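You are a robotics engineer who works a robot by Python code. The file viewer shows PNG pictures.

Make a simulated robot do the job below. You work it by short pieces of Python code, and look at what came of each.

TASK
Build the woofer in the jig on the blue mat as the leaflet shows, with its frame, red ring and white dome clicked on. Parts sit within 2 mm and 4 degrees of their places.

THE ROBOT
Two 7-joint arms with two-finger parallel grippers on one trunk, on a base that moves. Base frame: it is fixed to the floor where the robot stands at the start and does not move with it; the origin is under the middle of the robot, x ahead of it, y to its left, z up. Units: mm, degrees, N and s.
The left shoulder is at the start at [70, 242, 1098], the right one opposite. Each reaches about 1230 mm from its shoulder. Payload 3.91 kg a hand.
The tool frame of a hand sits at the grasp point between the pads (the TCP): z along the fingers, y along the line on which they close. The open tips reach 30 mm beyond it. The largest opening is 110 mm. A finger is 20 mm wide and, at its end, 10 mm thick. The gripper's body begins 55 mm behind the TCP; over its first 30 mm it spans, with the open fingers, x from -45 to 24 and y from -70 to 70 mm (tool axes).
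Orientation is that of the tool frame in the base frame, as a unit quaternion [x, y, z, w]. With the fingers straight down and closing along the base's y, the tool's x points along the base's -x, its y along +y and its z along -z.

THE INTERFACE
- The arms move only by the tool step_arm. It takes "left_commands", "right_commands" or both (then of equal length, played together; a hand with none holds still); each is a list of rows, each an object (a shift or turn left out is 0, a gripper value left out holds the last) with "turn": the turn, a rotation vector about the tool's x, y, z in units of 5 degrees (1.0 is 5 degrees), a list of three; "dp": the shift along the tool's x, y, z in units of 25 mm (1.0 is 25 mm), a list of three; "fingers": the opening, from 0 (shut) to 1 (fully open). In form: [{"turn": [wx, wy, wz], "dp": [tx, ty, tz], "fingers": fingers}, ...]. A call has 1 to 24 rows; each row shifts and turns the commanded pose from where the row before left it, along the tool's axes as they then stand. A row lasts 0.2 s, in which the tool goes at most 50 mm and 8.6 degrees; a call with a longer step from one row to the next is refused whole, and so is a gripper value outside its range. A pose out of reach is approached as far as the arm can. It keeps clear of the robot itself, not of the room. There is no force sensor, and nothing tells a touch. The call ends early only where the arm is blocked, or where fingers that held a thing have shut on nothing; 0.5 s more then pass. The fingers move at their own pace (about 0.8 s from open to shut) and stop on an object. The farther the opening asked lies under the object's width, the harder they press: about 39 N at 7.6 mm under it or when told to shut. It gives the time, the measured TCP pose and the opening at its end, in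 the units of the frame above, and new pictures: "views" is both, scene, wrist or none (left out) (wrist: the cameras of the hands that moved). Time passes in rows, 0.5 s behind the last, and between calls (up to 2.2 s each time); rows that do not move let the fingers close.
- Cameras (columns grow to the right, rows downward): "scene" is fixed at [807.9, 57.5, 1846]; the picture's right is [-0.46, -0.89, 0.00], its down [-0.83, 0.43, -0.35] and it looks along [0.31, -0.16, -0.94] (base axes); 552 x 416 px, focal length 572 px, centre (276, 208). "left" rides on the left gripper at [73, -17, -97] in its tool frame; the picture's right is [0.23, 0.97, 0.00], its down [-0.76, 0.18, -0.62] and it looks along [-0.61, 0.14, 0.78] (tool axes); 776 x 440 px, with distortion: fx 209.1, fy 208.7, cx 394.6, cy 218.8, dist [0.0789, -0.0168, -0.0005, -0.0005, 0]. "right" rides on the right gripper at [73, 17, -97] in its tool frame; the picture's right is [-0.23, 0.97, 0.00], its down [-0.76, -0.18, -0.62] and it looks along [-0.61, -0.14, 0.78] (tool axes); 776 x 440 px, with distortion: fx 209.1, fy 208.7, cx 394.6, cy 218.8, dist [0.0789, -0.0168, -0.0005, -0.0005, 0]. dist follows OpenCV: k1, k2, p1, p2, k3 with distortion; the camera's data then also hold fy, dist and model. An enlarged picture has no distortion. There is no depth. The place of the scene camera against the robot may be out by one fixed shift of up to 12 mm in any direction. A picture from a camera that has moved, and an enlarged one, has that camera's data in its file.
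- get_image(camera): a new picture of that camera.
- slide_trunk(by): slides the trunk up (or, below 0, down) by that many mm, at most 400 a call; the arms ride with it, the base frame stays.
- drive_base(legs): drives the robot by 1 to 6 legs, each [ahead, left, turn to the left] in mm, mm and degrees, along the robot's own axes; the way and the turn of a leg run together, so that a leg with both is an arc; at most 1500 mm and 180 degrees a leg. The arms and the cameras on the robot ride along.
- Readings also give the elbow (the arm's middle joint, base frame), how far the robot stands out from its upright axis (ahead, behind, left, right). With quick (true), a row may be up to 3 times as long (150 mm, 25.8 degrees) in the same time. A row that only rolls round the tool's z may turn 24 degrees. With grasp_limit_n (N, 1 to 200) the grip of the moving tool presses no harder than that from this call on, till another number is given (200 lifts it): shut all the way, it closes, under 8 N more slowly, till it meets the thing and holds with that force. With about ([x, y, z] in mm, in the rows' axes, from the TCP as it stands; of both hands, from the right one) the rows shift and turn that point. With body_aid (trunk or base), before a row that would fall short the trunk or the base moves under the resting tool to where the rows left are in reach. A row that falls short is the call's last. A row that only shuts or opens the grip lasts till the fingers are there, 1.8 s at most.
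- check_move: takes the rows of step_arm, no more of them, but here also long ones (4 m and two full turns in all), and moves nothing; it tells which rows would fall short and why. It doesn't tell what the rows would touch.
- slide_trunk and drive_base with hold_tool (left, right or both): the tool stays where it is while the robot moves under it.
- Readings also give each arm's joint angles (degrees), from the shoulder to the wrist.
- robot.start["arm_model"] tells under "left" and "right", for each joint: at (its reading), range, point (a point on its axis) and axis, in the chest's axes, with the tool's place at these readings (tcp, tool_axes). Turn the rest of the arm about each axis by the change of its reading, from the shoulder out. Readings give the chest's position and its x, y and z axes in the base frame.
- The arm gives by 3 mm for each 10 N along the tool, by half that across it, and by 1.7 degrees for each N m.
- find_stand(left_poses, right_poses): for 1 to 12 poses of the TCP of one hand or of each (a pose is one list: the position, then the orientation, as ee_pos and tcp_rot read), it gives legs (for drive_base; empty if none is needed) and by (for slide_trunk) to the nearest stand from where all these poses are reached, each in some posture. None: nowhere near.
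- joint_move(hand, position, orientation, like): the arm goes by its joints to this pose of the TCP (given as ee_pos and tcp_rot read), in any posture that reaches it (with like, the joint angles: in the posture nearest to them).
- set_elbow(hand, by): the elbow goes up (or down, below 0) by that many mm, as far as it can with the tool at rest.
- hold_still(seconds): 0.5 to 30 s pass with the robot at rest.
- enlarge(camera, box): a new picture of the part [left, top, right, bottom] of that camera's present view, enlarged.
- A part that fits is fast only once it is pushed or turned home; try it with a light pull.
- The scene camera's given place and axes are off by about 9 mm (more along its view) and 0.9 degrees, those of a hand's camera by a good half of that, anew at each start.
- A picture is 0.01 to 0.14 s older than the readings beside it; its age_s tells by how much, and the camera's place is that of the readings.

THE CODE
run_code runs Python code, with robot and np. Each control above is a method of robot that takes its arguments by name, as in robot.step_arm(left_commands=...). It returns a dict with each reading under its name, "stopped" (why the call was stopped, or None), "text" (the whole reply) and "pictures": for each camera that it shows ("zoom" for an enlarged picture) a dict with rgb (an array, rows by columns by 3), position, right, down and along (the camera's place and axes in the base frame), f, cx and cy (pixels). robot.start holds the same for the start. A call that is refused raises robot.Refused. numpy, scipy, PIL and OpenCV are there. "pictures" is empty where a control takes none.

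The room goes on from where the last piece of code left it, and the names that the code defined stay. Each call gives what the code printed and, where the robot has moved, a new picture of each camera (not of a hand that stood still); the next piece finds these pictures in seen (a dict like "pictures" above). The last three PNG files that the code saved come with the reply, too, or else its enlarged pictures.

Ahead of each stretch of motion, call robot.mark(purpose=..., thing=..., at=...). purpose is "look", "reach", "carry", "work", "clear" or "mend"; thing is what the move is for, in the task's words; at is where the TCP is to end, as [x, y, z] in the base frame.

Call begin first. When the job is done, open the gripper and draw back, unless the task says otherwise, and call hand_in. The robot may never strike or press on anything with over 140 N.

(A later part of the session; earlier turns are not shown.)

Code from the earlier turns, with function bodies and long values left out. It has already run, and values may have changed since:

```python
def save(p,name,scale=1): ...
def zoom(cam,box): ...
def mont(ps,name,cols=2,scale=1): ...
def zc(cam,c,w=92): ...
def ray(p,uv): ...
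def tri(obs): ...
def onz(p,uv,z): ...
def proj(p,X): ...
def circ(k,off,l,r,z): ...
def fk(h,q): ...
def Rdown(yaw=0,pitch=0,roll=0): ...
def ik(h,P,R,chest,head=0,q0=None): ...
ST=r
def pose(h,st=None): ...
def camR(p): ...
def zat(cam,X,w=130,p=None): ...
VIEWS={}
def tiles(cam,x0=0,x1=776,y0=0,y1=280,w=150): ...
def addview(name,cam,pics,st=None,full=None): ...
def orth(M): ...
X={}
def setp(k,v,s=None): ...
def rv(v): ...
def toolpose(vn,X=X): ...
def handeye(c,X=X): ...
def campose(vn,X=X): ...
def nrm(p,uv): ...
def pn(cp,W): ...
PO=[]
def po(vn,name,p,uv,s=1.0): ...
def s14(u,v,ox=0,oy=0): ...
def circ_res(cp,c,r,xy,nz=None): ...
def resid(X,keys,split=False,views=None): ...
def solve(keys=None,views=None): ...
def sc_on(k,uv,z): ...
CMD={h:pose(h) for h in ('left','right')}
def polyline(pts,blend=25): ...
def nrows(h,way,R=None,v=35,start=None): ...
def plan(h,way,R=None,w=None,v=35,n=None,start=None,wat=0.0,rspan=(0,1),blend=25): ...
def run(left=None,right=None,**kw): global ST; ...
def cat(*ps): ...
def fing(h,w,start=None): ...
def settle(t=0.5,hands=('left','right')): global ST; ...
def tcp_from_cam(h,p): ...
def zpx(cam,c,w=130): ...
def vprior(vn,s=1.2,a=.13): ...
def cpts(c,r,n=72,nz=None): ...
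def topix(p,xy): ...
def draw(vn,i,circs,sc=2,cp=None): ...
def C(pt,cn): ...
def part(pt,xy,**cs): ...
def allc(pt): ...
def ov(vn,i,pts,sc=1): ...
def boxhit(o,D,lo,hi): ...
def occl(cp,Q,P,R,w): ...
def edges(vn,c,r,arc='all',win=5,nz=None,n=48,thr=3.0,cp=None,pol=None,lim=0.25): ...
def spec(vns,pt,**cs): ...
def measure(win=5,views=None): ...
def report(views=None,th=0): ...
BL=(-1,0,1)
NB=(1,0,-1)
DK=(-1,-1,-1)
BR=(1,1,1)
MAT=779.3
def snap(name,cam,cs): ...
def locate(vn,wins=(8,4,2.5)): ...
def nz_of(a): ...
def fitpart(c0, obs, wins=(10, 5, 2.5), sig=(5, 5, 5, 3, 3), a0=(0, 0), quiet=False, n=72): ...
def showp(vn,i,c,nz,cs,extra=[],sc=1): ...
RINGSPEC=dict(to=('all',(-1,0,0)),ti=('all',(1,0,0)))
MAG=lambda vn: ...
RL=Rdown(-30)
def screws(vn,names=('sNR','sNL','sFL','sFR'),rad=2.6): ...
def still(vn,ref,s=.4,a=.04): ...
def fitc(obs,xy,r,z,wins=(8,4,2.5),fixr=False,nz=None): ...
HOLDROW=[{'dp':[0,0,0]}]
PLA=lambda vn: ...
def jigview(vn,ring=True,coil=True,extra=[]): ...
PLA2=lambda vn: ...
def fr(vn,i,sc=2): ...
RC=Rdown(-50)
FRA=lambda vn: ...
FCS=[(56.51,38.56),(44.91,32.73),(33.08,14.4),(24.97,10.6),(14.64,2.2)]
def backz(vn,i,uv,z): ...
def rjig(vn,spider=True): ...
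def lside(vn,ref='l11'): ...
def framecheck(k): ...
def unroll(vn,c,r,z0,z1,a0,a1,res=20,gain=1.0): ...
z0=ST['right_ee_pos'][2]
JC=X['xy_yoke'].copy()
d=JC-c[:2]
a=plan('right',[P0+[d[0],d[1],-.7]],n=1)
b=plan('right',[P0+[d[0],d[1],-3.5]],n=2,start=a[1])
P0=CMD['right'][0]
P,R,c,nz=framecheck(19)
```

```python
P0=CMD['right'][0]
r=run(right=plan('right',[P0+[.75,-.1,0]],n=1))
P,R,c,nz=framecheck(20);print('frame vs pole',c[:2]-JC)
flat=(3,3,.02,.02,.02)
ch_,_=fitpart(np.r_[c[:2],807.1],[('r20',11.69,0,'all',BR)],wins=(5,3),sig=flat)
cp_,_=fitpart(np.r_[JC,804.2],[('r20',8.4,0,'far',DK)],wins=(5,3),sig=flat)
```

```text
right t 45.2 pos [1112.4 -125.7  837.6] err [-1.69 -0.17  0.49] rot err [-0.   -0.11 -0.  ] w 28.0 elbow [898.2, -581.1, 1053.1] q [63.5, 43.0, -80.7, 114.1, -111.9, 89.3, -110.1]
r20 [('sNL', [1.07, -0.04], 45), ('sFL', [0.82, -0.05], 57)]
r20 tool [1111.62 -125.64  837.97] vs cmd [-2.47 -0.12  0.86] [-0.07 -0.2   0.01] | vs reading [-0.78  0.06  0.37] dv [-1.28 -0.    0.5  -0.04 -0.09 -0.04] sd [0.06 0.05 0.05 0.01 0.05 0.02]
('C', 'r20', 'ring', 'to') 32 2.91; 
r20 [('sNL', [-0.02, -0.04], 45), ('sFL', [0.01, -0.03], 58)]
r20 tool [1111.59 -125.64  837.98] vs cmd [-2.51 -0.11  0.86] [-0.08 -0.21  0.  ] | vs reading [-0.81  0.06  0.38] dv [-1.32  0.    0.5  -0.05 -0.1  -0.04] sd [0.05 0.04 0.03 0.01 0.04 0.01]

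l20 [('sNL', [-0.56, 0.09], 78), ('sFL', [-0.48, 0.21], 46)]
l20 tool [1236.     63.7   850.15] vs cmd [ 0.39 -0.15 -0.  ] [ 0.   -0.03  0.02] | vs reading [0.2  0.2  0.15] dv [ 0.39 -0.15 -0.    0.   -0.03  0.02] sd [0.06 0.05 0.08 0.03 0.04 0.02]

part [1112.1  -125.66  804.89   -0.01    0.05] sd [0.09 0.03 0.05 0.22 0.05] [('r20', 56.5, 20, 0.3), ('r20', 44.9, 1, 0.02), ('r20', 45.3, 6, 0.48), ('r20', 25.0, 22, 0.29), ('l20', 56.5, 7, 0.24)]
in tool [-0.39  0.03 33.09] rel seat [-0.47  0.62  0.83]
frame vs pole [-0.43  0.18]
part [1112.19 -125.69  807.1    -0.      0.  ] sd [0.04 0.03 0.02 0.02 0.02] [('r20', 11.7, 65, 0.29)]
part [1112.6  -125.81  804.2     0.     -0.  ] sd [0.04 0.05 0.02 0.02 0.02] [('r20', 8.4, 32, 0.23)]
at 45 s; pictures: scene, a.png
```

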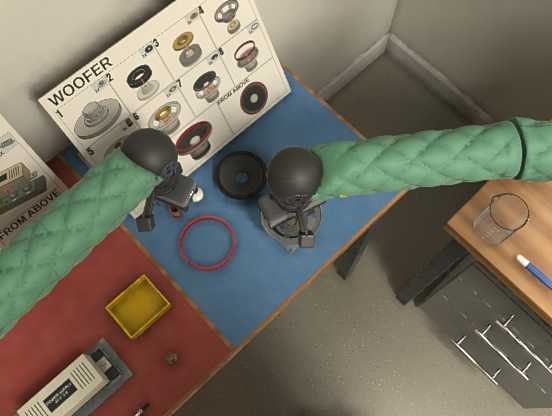

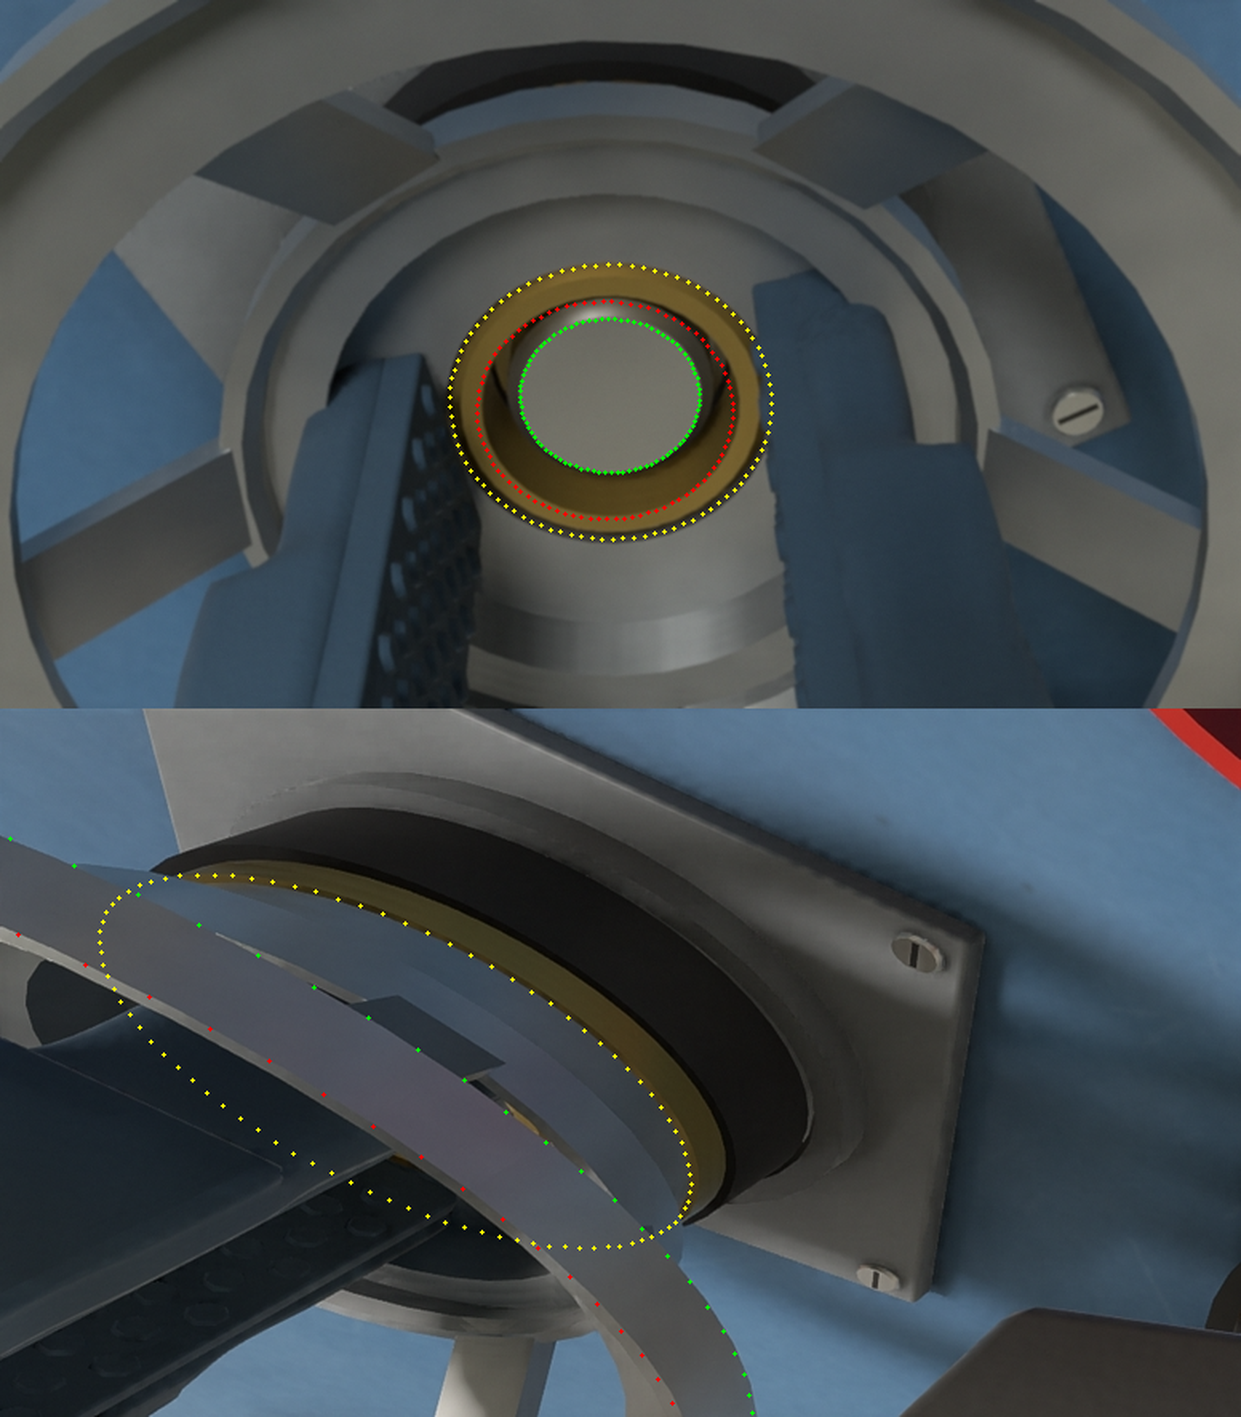

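```python
FR=c.copy()
robot.mark(purpose='clear',thing='frame',at=[1128,-362,858])
r=run(right=fing('right',16))
CMD['right']=(CMD['right'][0]+[-1.5,0,0],CMD['right'][1]);CMD['left']=toolpose('l20')
P0=CMD['right'][0];RS=Rdown(19)
g=np.r_[X['xy_coil'],829.6]
robot.mark(purpose='reach',thing='voice coil',at=g.tolist())
pr_=plan('right',[[P0[0]-1,P0[1],893],[1125,-320,890],[1128,-362,858]],RS,w=74,n=9,wat=.3,rspan=(.15,.9),blend=15)
a=plan('left',[g],RC,n=4)
pl_=cat((HOLDROW*2,None),a,(HOLDROW*2,a[1]),fing('left',16,a[1]))
r=run(pl_,pr_)
vl=snap('l21','left',[(385,180,130),(110,200,220),(100,250,200),(50,140,130),(210,90,220),(350,70,260),(160,205,150),(280,150,160)])
vr=snap('r21','right',[(690,190,190),(690,260,190),(450,180,150),(640,160,150),(700,110,150)])
addview('s21','scene',[zc('scene',(290,217))])
screws('l21',('sNL','sFL','sFR'));spec('l21','ring',**RINGSPEC);P,R=locate('l21')
print('coil bottom',fitc([('l11','near',BL),('r2','near',BL),('l4','near',BL),('s','near',BL)],X['xy_coil'],11.2,MAT,wins=(4,2)))
print('coil inner',fitc([('l11','all',BR),('l4','all',BR),('s','all',BR)],X['xy_coil'],9.9,810.2,wins=(3,2)))
COI=lambda vn:[(vn,10.87,30.9,'far',(-1,-.5,0)),(vn,9.9,30.9,'all',BR),(vn,11.2,0,'near',BL)]
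c,nz=fitpart(np.r_[P[:2],MAT],COI('l21'),wins=(8,3,2));HOLD=R.T@(c-P);print('in tool',HOLD,np.degrees(R.T@nz))
CCS=[(10.87,30.9),(11.2,0)]
mont([showp('l21',0,c,nz,CCS),showp('r21',0,FR,np.array([0,0,1.]),FCS,['jig']),showp('r21',1,FR,np.array([0,0,1.]),FCS,['jig']),showp('s21',0,FR,np.array([0,0,1.]),FCS)],'a.png')
```

```text
right t 45.8 pos [1113.7 -126.   839.7] err [-0.39 -0.47  2.59] rot err [-0.   -0.11  0.11] w 17.9 elbow [900.7, -582.8, 1055.1] q [63.5, 43.0, -80.7, 114.1, -111.8, 89.3, -110.2]
left t 48.5 pos [1237.4   60.7  828.9] err [ 0.81 -0.7  -0.7 ] rot err [-0.51 -0.27 -0.05] w 21.3 elbow [984.7, 492.3, 1120.9] q [76.4, 30.9, -93.9, 94.4, 76.9, -79.3, 14.7]
right t 48.5 pos [1129.8 -365.7  860.2] err [ 1.8 -3.7  2.2] rot err [0.21 0.15 0.11] w 74.1 elbow [765.5, -709.0, 1128.5] q [64.5, 64.0, -79.1, 112.5, -105.1, 82.8, -150.5]
l21 [('sFL', [0.13, 0.11], 40)]
l21 tool [1236.56   61.06  829.35] vs cmd [-0.03 -0.34 -0.25] [-0.46 -0.27 -0.04] | vs reading [-0.84  0.36  0.45] dv [-0.42 -0.18 -0.29 -0.03  0.    0.09] sd [0.09 0.08 0.19 0.06 0.08 0.04]

coil bottom (array([ 11.25, 779.42]), array([0.04, 0.05]), [27, 30, 29, 29], 0.18)
coil inner (array([  9.9 , 810.13]), array([0.01, 0.02]), [72, 72, 72], 0.14)
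part [1236.62   60.75  780.42   -0.13    0.09] sd [0.08 0.07 0.18 0.12 0.11] [('l21', 10.9, 3, 1.48), ('l21', 9.9, 48, 0.06), ('l21', 11.2, 25, 0.17)]
in tool [ 0.17 -0.07 48.93] [ -0.37  -0.14 -57.29]
at 49 s; pictures: scene, right, left, a.png
```

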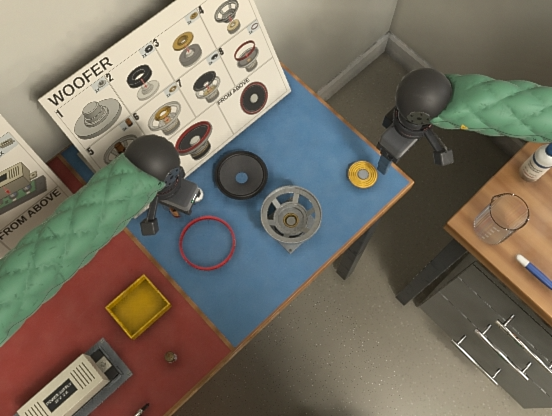

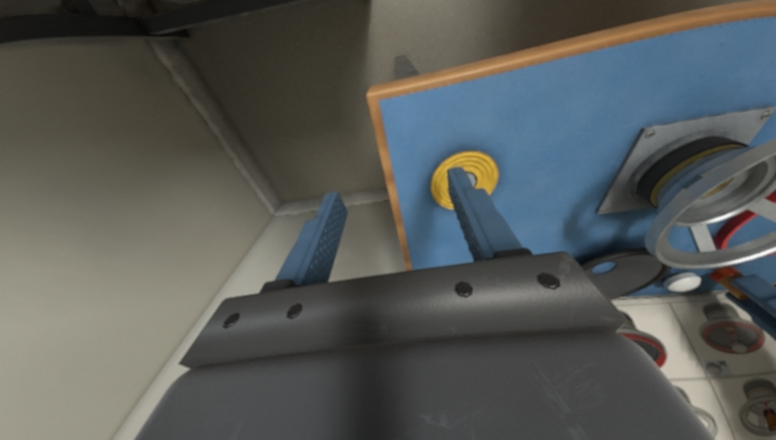

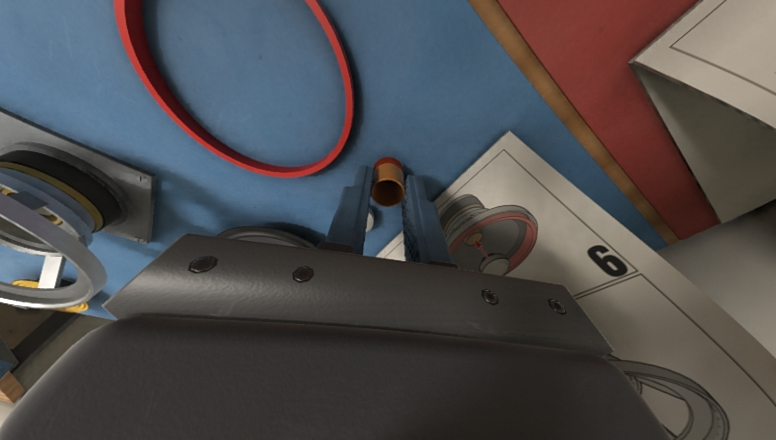

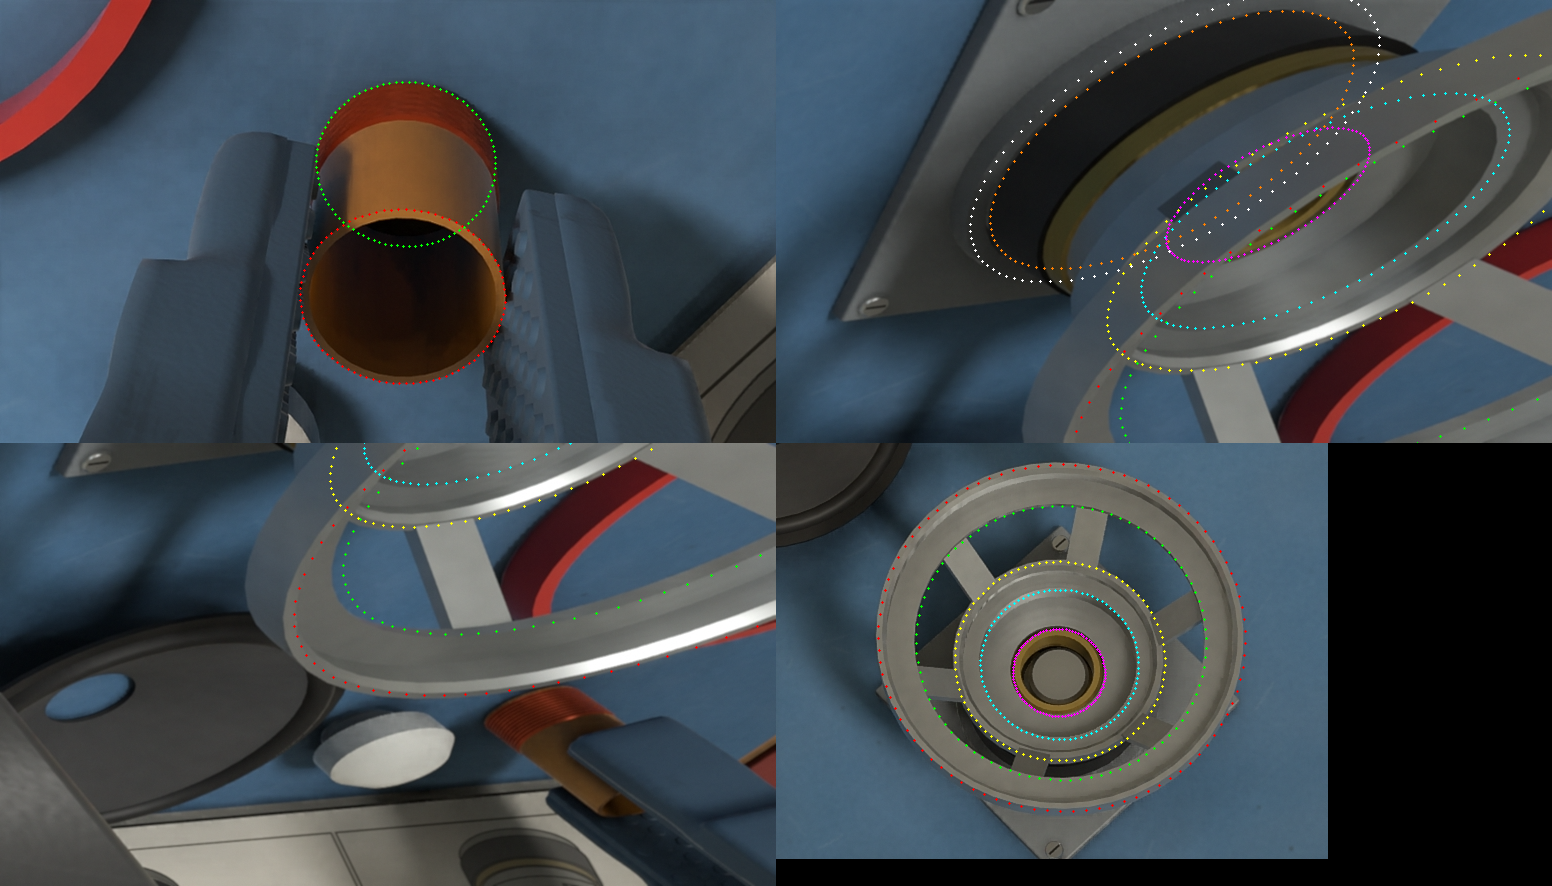

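```python
VIEWS['r21']['pics']+=[zpx('right',(385,100)),zpx('right',(690,280))]
po('r21','mc',VIEWS['r21']['pics'][-2],(0,0),2);PO.pop()
screws('r21',('sNR','sFR','sNL'));spec('r21','spider',o=('far',BL));spec('r21','cone',h=('far',NB));locate('r21',(6,3));screws('r21',('sNR','sFR','sNL'));locate('r21',(3,2))
screws('s21',('sNL','sFR'))
FR,nzf=fitpart(FR,FRA('s21')[:4]+[('l21',56.5,30.4,'near',None),('l21',56.51,38.56,'far',None),('r21',56.51,38.56,'far',None)],wins=(6,3,2));print(FR[:2]-JC)
ch_,_=fitpart(np.r_[FR[:2],807.1],[('s21',11.69,0,'all',BR)],wins=(4,2),sig=flat)
cp_,_=fitpart(np.r_[JC,804.2],[('s21',8.4,0,'all',DK)],wins=(2.5,2),sig=flat)
cp_,_=fitpart(np.r_[JC,804.2],[('s',8.4,0,'all',None)],wins=(2.5,2),sig=flat)
VIEWS['r21']['others']=[(P,R,21.3)]
COI=lambda vn:[(vn,10.87,30.85,'far',BL),(vn,9.9,30.83,'all',BR),(vn,11.25,0.1,'near',BL)]
c,nz=fitpart(c,COI('l21')+[('r21',11.25,0.1,'near',BL)],wins=(5,3,2));HOLD=R.T@(c-P);print('in tool',HOLD,np.degrees(R.T@nz))
mont([showp('r21',6,c,nz,CCS,['dome']),showp('s21',0,FR,nzf,FCS,['yoke'],2)],'a.png',1)
```

```text
r21 [('sNR', [0.04, -0.93], 31), ('sFR', [0.01, -1.12], 27), ('sNL', [-0.09, -0.61], 46)]
r21 tool [1130.02 -364.21  859.93] vs cmd [ 2.02 -2.21  1.93] [0.12 0.02 0.11] | vs reading [ 0.22  1.49 -0.27] dv [-0.2   1.44 -0.06 -0.07 -0.11 -0.04] sd [0.29 0.14 0.27 0.06 0.09 0.05]

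r21 [('sNR', [0.04, 0.02], 31), ('sFR', [-0.06, -0.1], 27), ('sNL', [-0.01, 0.01], 46)]
r21 tool [1130.02 -364.21  859.93] vs cmd [ 2.02 -2.21  1.93] [0.12 0.02 0.11] | vs reading [ 0.22  1.49 -0.27] dv [-0.2   1.44 -0.06 -0.07 -0.11 -0.04] sd [0.29 0.14 0.27 0.06 0.09 0.05]

s21 [('sFR', [0.01, -0.09], 51)]
part [1113.17 -125.4   803.9     0.86   -0.86] sd [0.26 0.08 0.43 0.37 0.34] [('s21', 56.5, 34, 0.17), ('s21', 44.9, 1, 1.14), ('s21', 45.3, 24, 0.24), ('s21', 25.0, 28, 0.09), ('l21', 56.5, 3, 0.83), ('r21', 56.5, 9, 0.35)]
[0.65 0.44]
part [1113.18 -125.51  807.1    -0.     -0.  ] sd [0.06 0.06 0.02 0.02 0.02] [('s21', 11.7, 71, 0.07)]
part [1112.5  -125.78  804.2    -0.      0.  ] sd [0.06 0.05 0.02 0.02 0.02] [('s21', 8.4, 72, 0.07)]
part [1112.57 -125.83  804.2     0.     -0.  ] sd [0.06 0.07 0.02 0.02 0.02] [('s', 8.4, 61, 0.14)]
part [1236.89   60.5   779.64    0.15   -0.04] sd [0.06 0.06 0.08 0.16 0.14] [('l21', 10.9, 20, 0.52), ('l21', 9.9, 48, 0.63), ('l21', 11.2, 25, 0.32), ('r21', 11.2, 22, 0.61)]
in tool [-0.18 -0.02 49.71] [ -0.66  -0.   -57.29]
at 49 s; pictures: a.png
```

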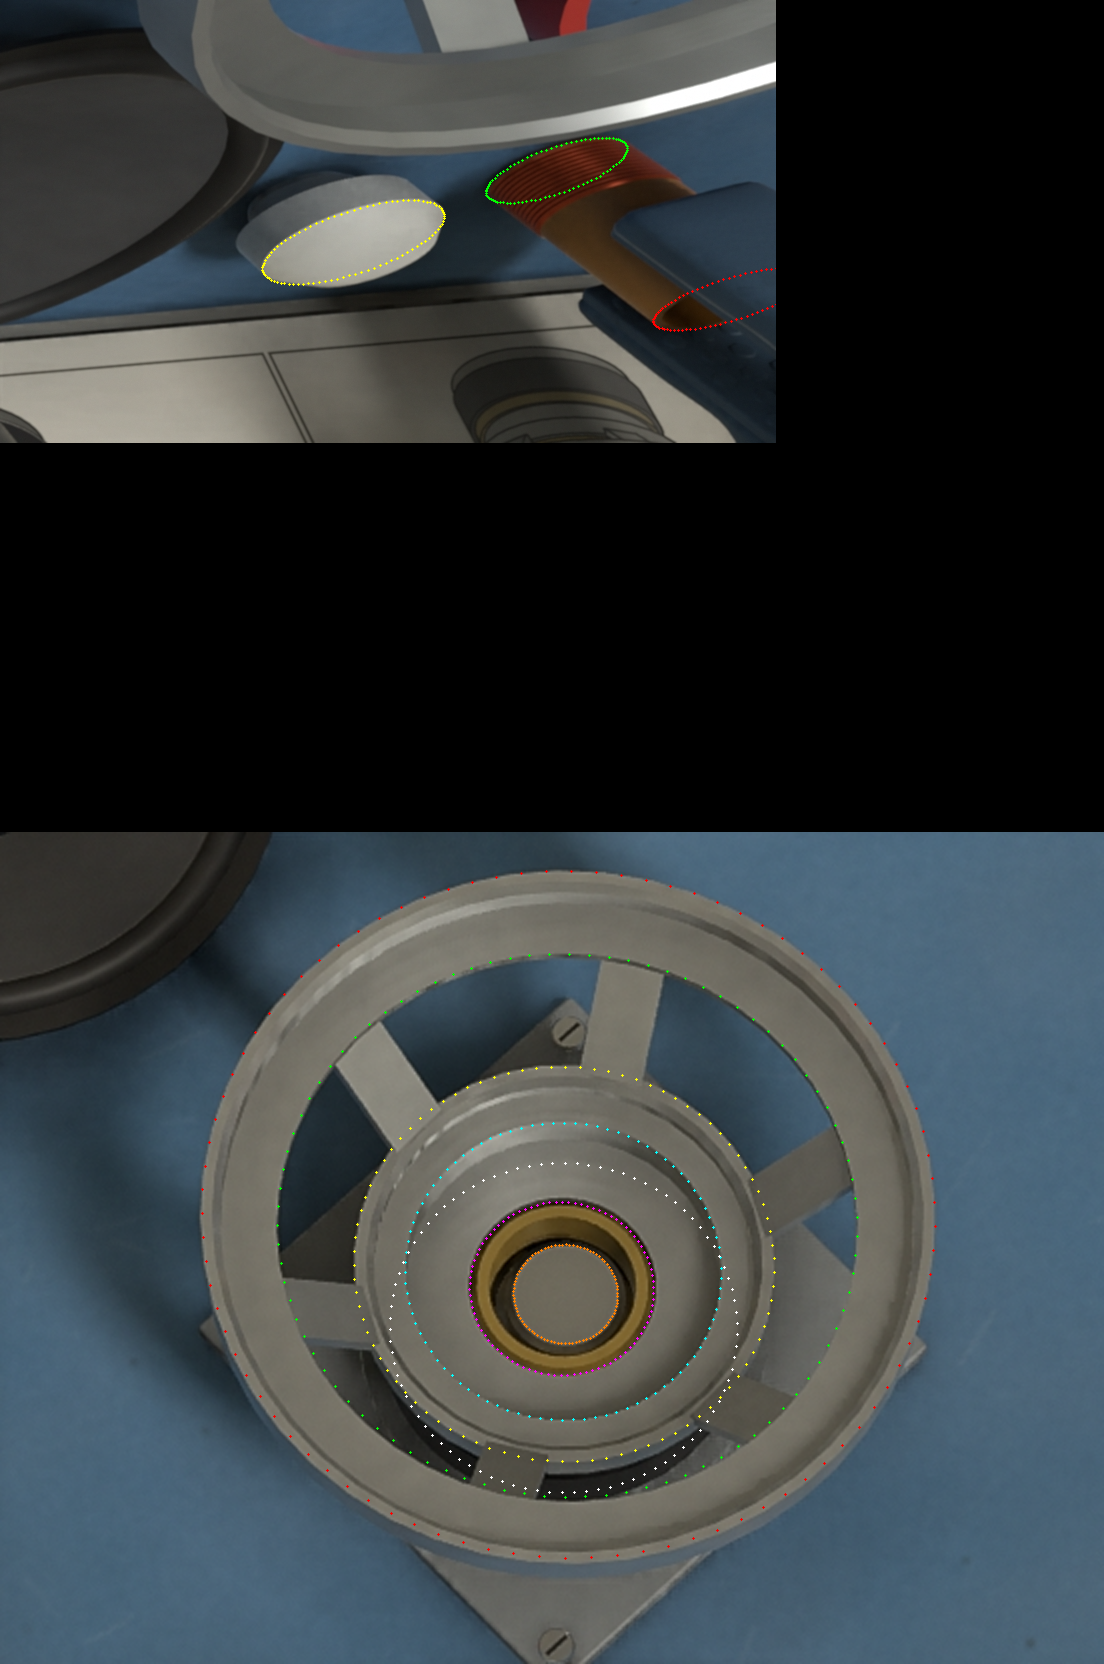

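```python
HOLE=ch_.copy();HOLD=np.array([0,-.05,49.35])
tgt=HOLE+[0,0,6]-RL@HOLD
robot.mark(purpose='carry',thing='voice coil',at=[JC[0],JC[1],845])
P0=CMD['left'][0]
r=run(plan('left',[[P0[0]-15,P0[1]-15,905],[tgt[0],tgt[1],912],tgt],RL,v=32,blend=30,rspan=(.1,.8)))
def ljig(vn,dome=True,spider=True,ring=True,sc=('sNL',)):
    v=snap(vn,'left',[(385,175,130),(385,175,300),(400,80),(590,150,220),(680,80,170),(550,235,130),(215,215,150),(320,160,150),(455,170,150)])
    if ring: spec(vn,'ring',**RINGSPEC)
    if dome: spec(vn,'dome',o=('far',DK))
    if spider: spec(vn,'spider',o=('far',BL))
    screws(vn,sc);locate(vn,(8,4));screws(vn,sc);return locate(vn,(3,2))
P,R=ljig('l22')
def coilcheck(vn,P,R,bottom=True):
    c,nz=fitpart(P+R@HOLD,[(vn,9.9,30.83,'all',BR),(vn,10.87,30.85,'far',BL)]+([(vn,11.25,0.1,'near',(0,1,.3))] if bottom else []),wins=(4,2),sig=(1,1,.3,1,1));print('in tool',R.T@(c-P),'rel hole',c-HOLE,'rel pole',c[:2]-JC)
    mont([draw(vn,0,[(c+30.85*nz,10.87,nz),(c,11.25,nz),(HOLE,11.69),(np.r_[JC,804.2],8.4),(np.r_[HOLE[:2],815.3],24.97)],2)],'a.png',1)
    return c,nz
c,nz=coilcheck('l22',P,R)
```

```text
left t 51.2 pos [1112.  -127.4  861.7] err [-1.2  -1.93 -0.75] rot err [-0.42 -0.24 -0.02] w 21.3 elbow [1025.7, 371.2, 1108.6] q [76.0, 17.1, -93.2, 101.9, 74.5, -85.0, 55.5]
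l22 [('sNL', [-0.29, 0.02], 50)]
l22 tool [1113.29 -126.89  861.98] vs cmd [ 0.08 -1.42 -0.47] [-0.36 -0.17  0.06] | vs reading [1.29 0.51 0.28] dv [ 0.5   0.03 -0.35  0.03  0.12  0.07] sd [0.07 0.06 0.16 0.04 0.03 0.02]
('C', 'l22', 'dome', 'o') 21 1.65; 
l22 [('sNL', [-0.02, 0.03], 50)]
l22 tool [1113.19 -126.86  862.04] vs cmd [-0.01 -1.39 -0.41] [-0.39 -0.25  0.06] | vs reading [1.19 0.54 0.34] dv [ 0.4   0.06 -0.29  0.    0.04  0.08] sd [0.07 0.06 0.16 0.04 0.03 0.02]

part [1113.49 -127.32  812.81   -0.01    0.21] sd [0.1  0.09 0.15 0.14 0.18] [('l22', 9.9, 48, 0.1), ('l22', 10.9, 17, 0.31), ('l22', 11.2, 18, 0.12)]
in tool [-0.13 -0.07 49.23] rel hole [ 0.31 -1.81  5.71] rel pole [ 0.96 -1.48]
at 51 s; pictures: scene, left, a.png
```

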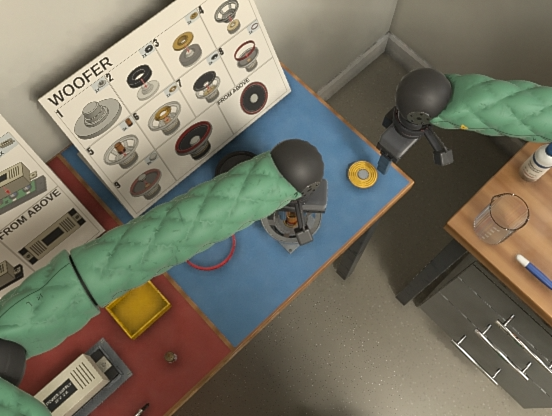

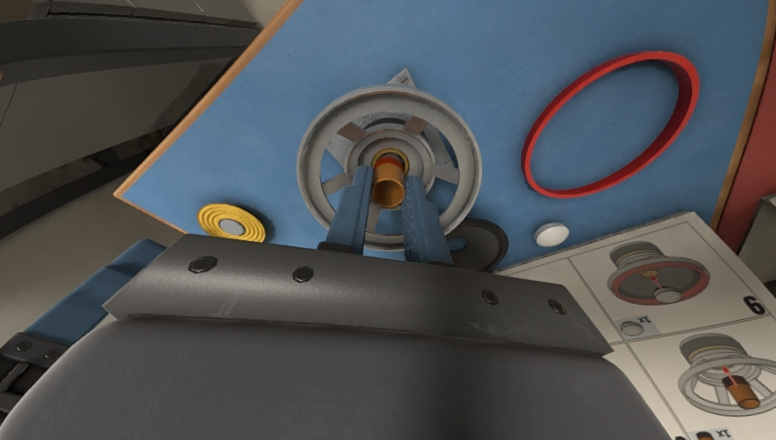

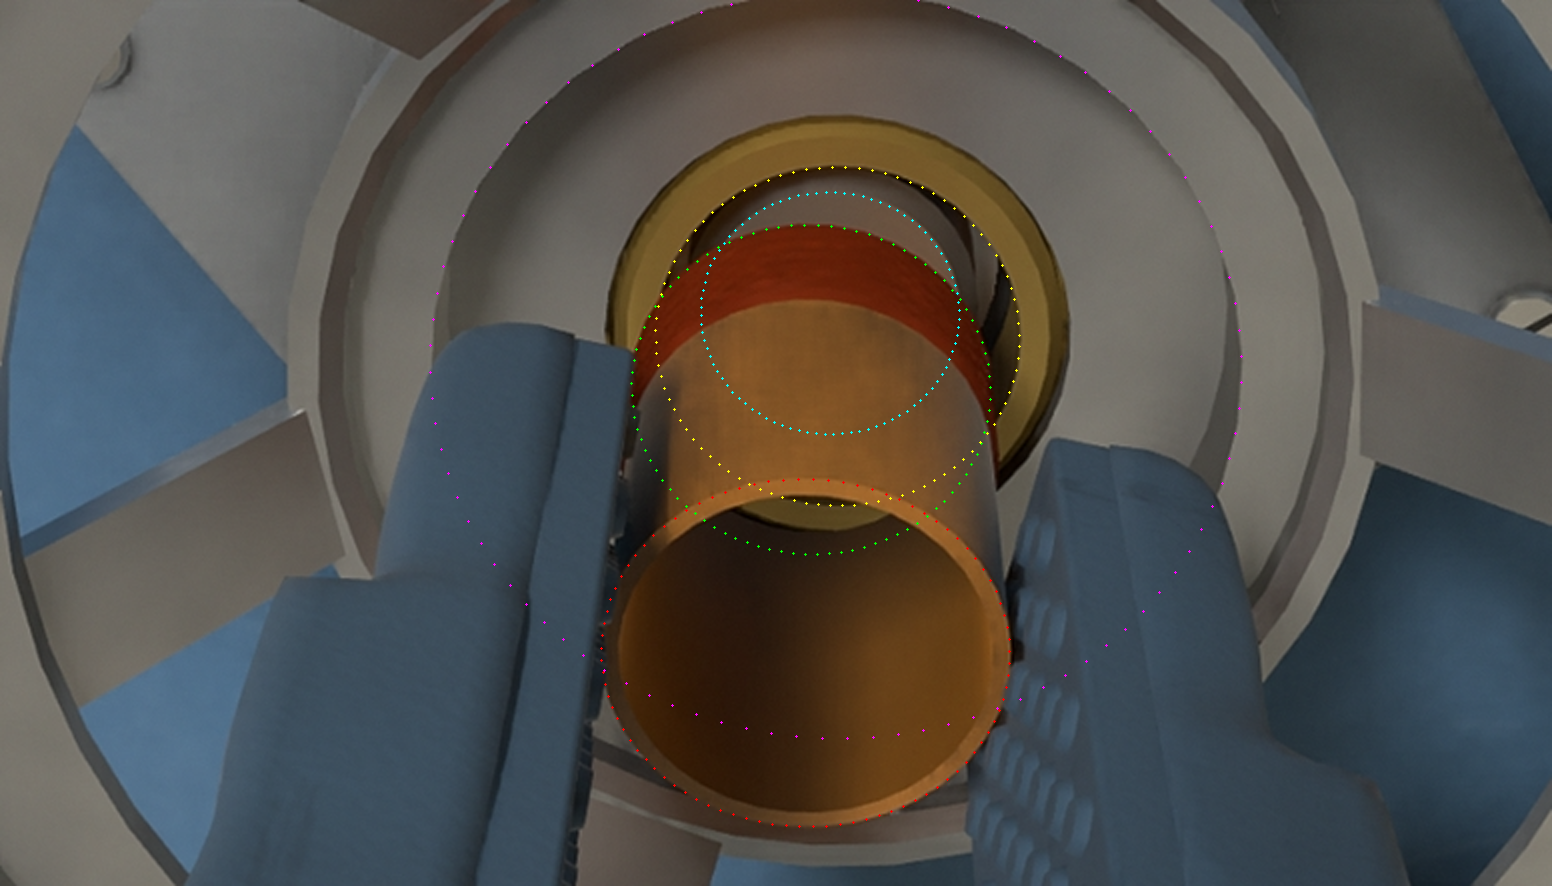

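```python
HOLD=R.T@(c-P)
AIM=HOLE[:2]*.7+JC*.3
d=np.r_[AIM-c[:2],-3.9]
r=run(plan('left',[CMD['left'][0]+d],n=2))
P,R=ljig('l23');c,nz=coilcheck('l23',P,R)
```

```text
left t 52.0 pos [1112.3 -126.4  857.8] err [-0.4  -2.65 -0.75] rot err [-0.42 -0.24 -0.02] w 21.3 elbow [1024.2, 368.5, 1105.0] q [75.7, 17.2, -93.4, 101.9, 74.2, -84.8, 55.5]
l23 [('sNL', [-0.48, 0.53], 45)]
l23 tool [1112.64 -126.33  857.12] vs cmd [-0.06 -2.58 -1.43] [-0.36 -0.19  0.05] | vs reading [ 0.34  0.07 -0.68] dv [ 0.7  -0.55 -0.99  0.08  0.07  0.06] sd [0.07 0.05 0.15 0.04 0.03 0.02]
('C', 'l23', 'dome', 'o') 19 1.64; 
l23 [('sNL', [-0.02, 0.04], 45)]
l23 tool [1112.58 -126.31  857.17] vs cmd [-0.12 -2.56 -1.38] [-0.39 -0.24  0.06] | vs reading [ 0.28  0.09 -0.63] dv [ 0.63 -0.53 -0.94  0.06  0.02  0.06] sd [0.07 0.05 0.15 0.04 0.03 0.02]

part [1112.86 -126.8   807.87    0.11    0.23] sd [0.09 0.07 0.14 0.12 0.13] [('l23', 9.9, 48, 0.07), ('l23', 10.9, 20, 0.13), ('l23', 11.2, 20, 0.17)]
in tool [-0.14 -0.1  49.31] rel hole [-0.32 -1.29  0.77] rel pole [ 0.33 -0.96]
at 52 s; pictures: scene, left, a.png
```

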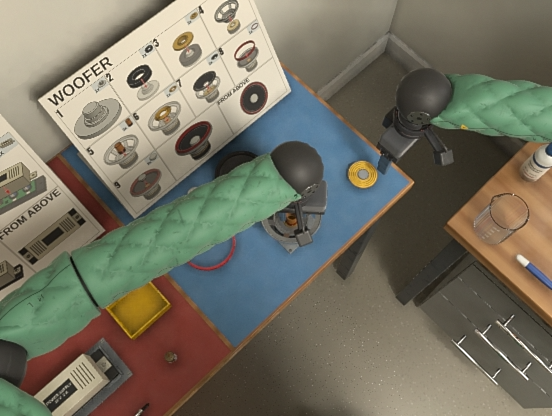

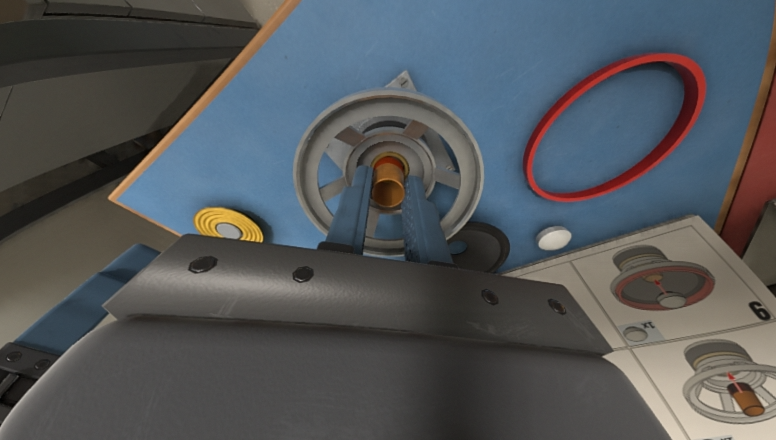

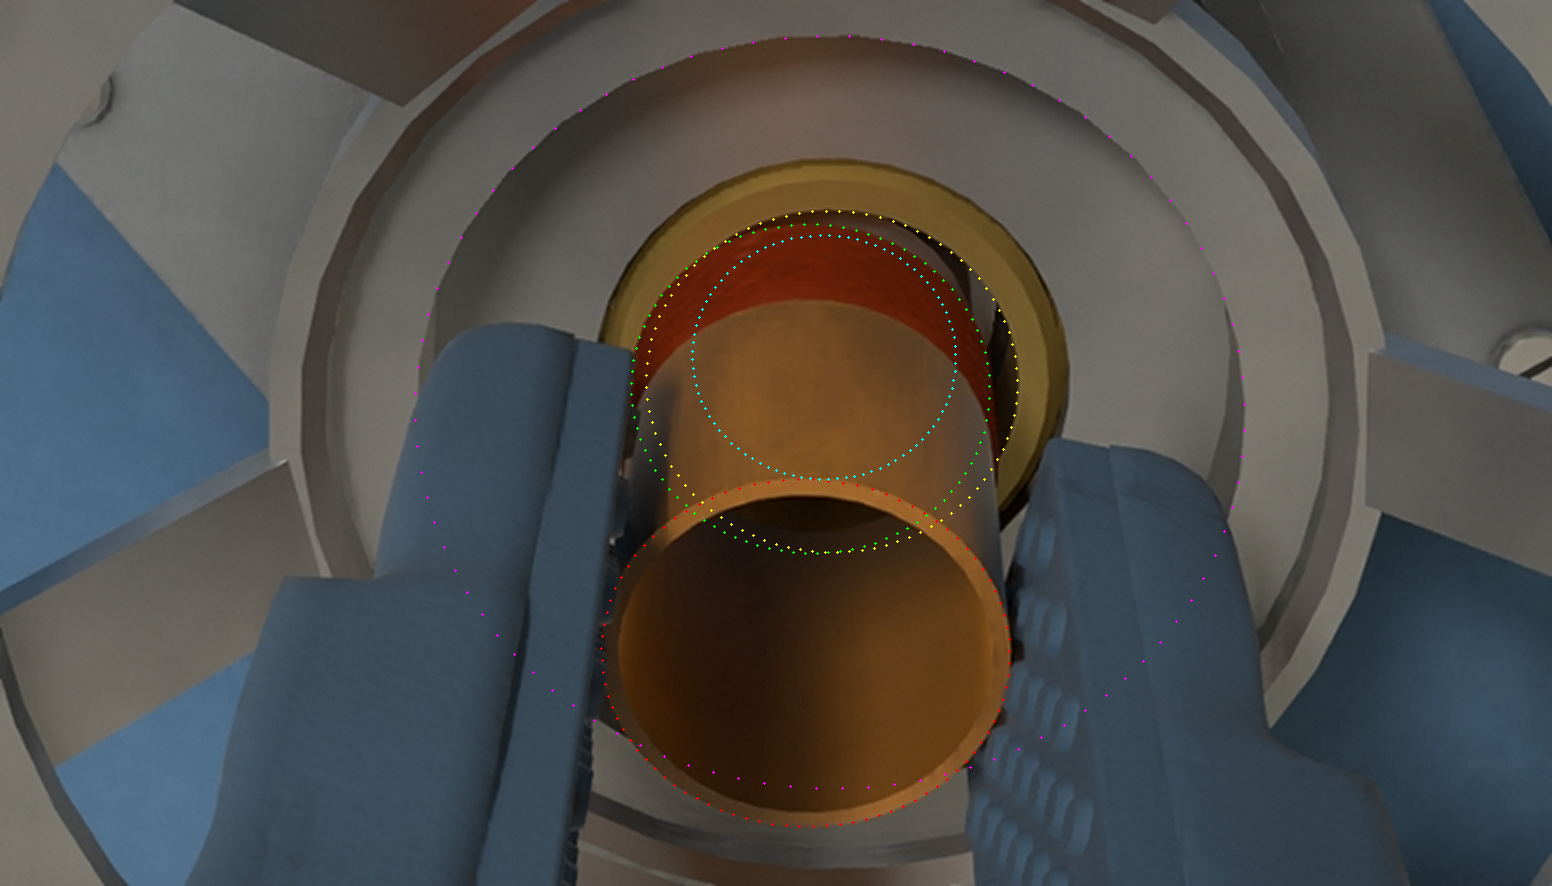

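```python
d=np.r_[AIM-c[:2],0]
r=run(plan('left',[CMD['left'][0]+d],n=1))
P,R=ljig('l24',dome=False);c,nz=coilcheck('l24',P,R)
```

```text
left t 52.5 pos [1112.8 -124.3  859.3] err [-0.02 -1.74  0.75] rot err [-0.42 -0.24 -0.02] w 21.3 elbow [1025.9, 373.7, 1103.1] q [75.7, 17.5, -93.3, 102.1, 74.3, -84.8, 55.4]
l24 [('sNL', [0.74, 0.14], 47)]
l24 tool [1112.68 -124.01  857.61] vs cmd [-0.15 -1.45 -0.94] [-0.38 -0.24  0.06] | vs reading [-0.12  0.29 -1.69] dv [-0.39 -0.07 -2.09  0.03  0.02  0.11] sd [0.08 0.06 0.16 0.04 0.04 0.02]

l24 [('sNL', [0.01, 0.03], 46)]
l24 tool [1112.67 -124.01  857.63] vs cmd [-0.16 -1.44 -0.92] [-0.39 -0.24  0.07] | vs reading [-0.13  0.29 -1.67] dv [-0.4  -0.07 -2.07  0.03  0.01  0.11] sd [0.08 0.06 0.16 0.04 0.04 0.02]

part [1111.9  -124.81  809.09    1.23    1.08] sd [0.12 0.13 0.2  0.15 0.24] [('l24', 9.9, 50, 0.42), ('l24', 10.9, 20, 0.62), ('l24', 11.2, 25, 0.8)]
in tool [ 0.61 -0.9  48.54] rel hole [-1.28  0.69  1.99] rel pole [-0.63  1.03]
at 53 s; pictures: scene, a.png
```

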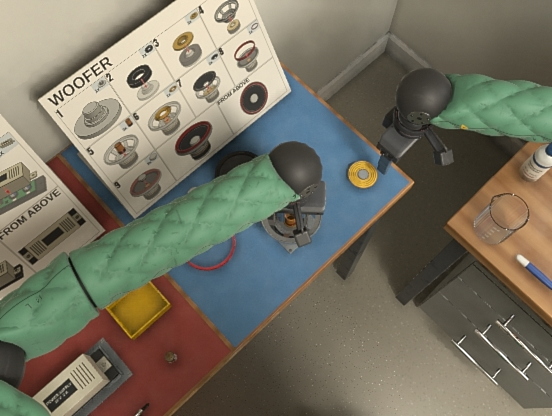

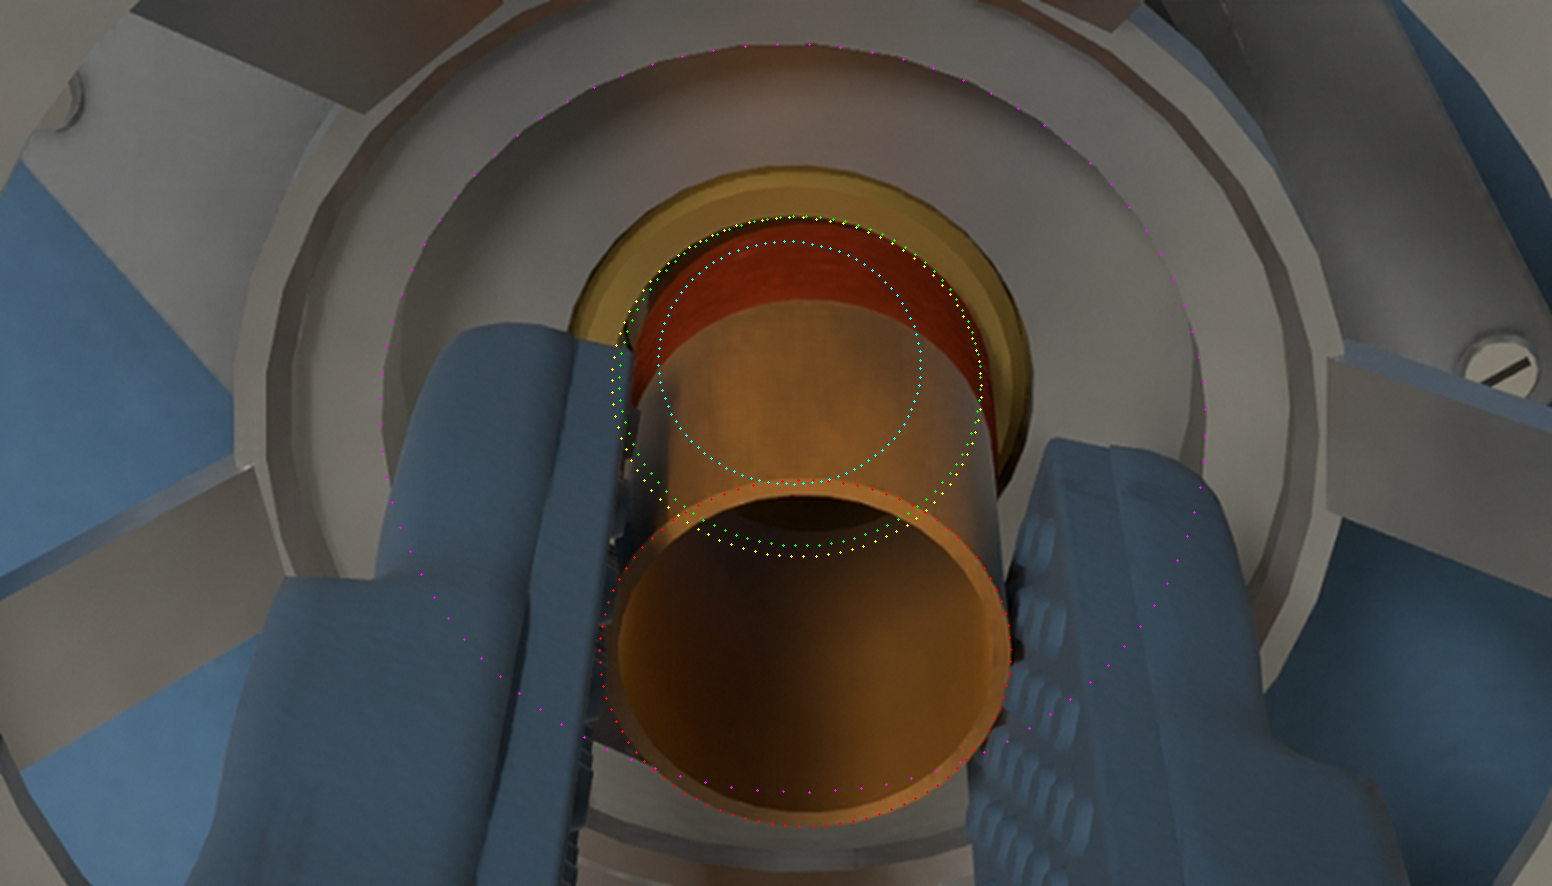

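```python
def coilnow(vn,P,R):
    c=P+R@HOLD;nz=R@NZT;print('rel hole',c-HOLE,'rel pole',c[:2]-JC)
    mont([draw(vn,0,[(c+30.85*nz,10.87,nz),(c,11.25,nz),(HOLE,11.69),(np.r_[HOLE[:2],815.3],24.97)],1.5)],'a.png',1);return c,nz
P23,R23=toolpose('l23');NZT=R23.T@nz_of([.05,.22]);HOLD=np.array([-.14,-.09,49.28])
c=P+R@HOLD;d=np.r_[(AIM-c[:2])*.85,-.4];print(c-HOLE,d)
r=run(plan('left',[CMD['left'][0]+d],n=1))
P,R=ljig('l25',dome=False);c,nz=coilnow('l25',P,R)
```

```text
[-0.23  1.02  1.25] [ 0.03 -0.95 -0.4 ]
left t 53.0 pos [1113.3 -125.3  857.2] err [ 0.45 -1.79 -0.95] rot err [-0.42 -0.24 -0.02] w 21.3 elbow [1028.0, 371.5, 1103.3] q [75.7, 17.2, -93.3, 101.8, 74.3, -84.9, 55.4]
l25 [('sNL', [0.36, -0.7], 53)]
l25 tool [1112.79 -124.88  857.37] vs cmd [-0.06 -1.36 -0.78] [-0.37 -0.25  0.07] | vs reading [-0.51  0.42  0.17] dv [-0.31  0.75 -0.03  0.02  0.01  0.06] sd [0.08 0.06 0.16 0.04 0.04 0.02]

l25 [('sNL', [0.01, 0.03], 53)]
l25 tool [1112.79 -124.88  857.36] vs cmd [-0.06 -1.36 -0.79] [-0.37 -0.25  0.07] | vs reading [-0.51  0.42  0.16] dv [-0.31  0.75 -0.03  0.03  0.01  0.06] sd [0.08 0.06 0.16 0.04 0.04 0.02]

rel hole [-0.09  0.17  0.99] rel pole [0.56 0.5 ]
at 53 s; pictures: scene, a.png
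```

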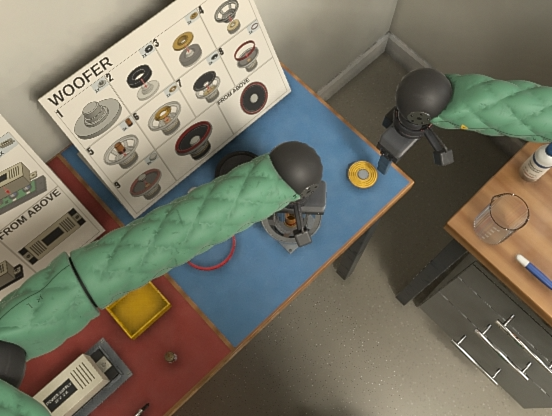

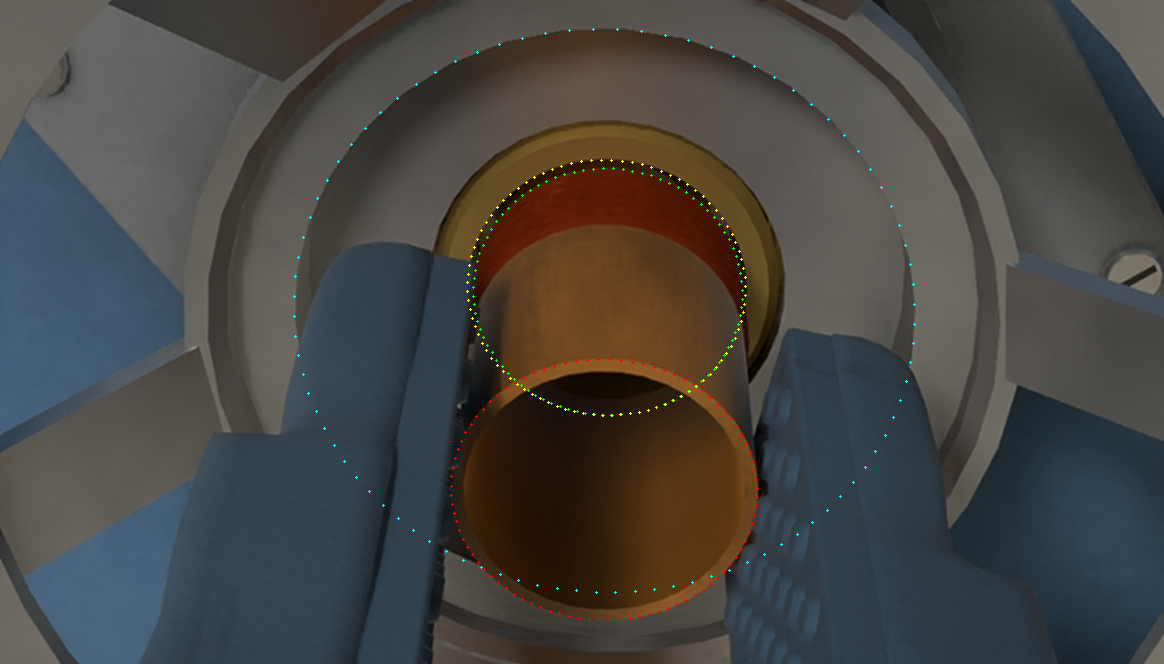

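```python
P0=CMD['left'][0]
a=plan('left',[P0+[-.1,-.1,-2]],n=2);b=plan('left',[P0+[-.4,-.3,-6]],n=3,start=a[1])
r=run(cat(a,b))
P,R=ljig('l26',dome=False);c,nz=coilnow('l26',P,R)
c2,nz2=fitpart(c,[('l26',9.9,30.83,'all',BR),('l26',10.87,30.85,'far',BL)],wins=(8,3,2),sig=(1,1,2,1,1));print('in tool',R.T@(c2-P))
mont([draw('r2',3,[(np.r_[JC,z],r_) for r_,z in [(9.5,803.2),(9.5,795.2),(11.2,795.2),(11.2,791.2),(14.5,790.2),(14.5,788.2)]],2)],'b.png',1)
```

```text
left t 54.1 pos [1113.3 -126.7  856.3] err [ 0.85 -2.89  4.15] rot err [-0.31 -0.27  0.2 ] w 21.3 elbow [1026.8, 370.1, 1101.5] q [75.5, 17.2, -93.3, 101.6, 74.2, -84.8, 55.3]
l26 [('sNL', [1.28, 0.26], 51)]
l26 tool [1112.28 -125.81  856.16] vs cmd [-0.17 -2.    4.01] [-0.35 -0.2   0.08] | vs reading [-1.02  0.89 -0.14] dv [-1.09 -0.23 -0.6  -0.02  0.09 -0.03] sd [0.08 0.05 0.16 0.04 0.04 0.02]

l26 [('sNL', [0.02, 0.03], 51)]
l26 tool [1112.27 -125.81  856.18] vs cmd [-0.18 -1.99  4.03] [-0.36 -0.2   0.08] | vs reading [-1.03  0.89 -0.12] dv [-1.1  -0.23 -0.58 -0.02  0.08 -0.03] sd [0.08 0.05 0.16 0.04 0.04 0.02]

rel hole [-0.66 -0.75 -0.19] rel pole [-0.01 -0.42]
part [1112.53 -126.22  806.84    0.26    0.1 ] sd [0.5  0.27 0.47 0.45 0.41] [('l26', 9.9, 49, 0.11), ('l26', 10.9, 20, 0.1)]
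in tool [-0.12 -0.05 49.34]
at 54 s; pictures: scene, a.png, b.png
```

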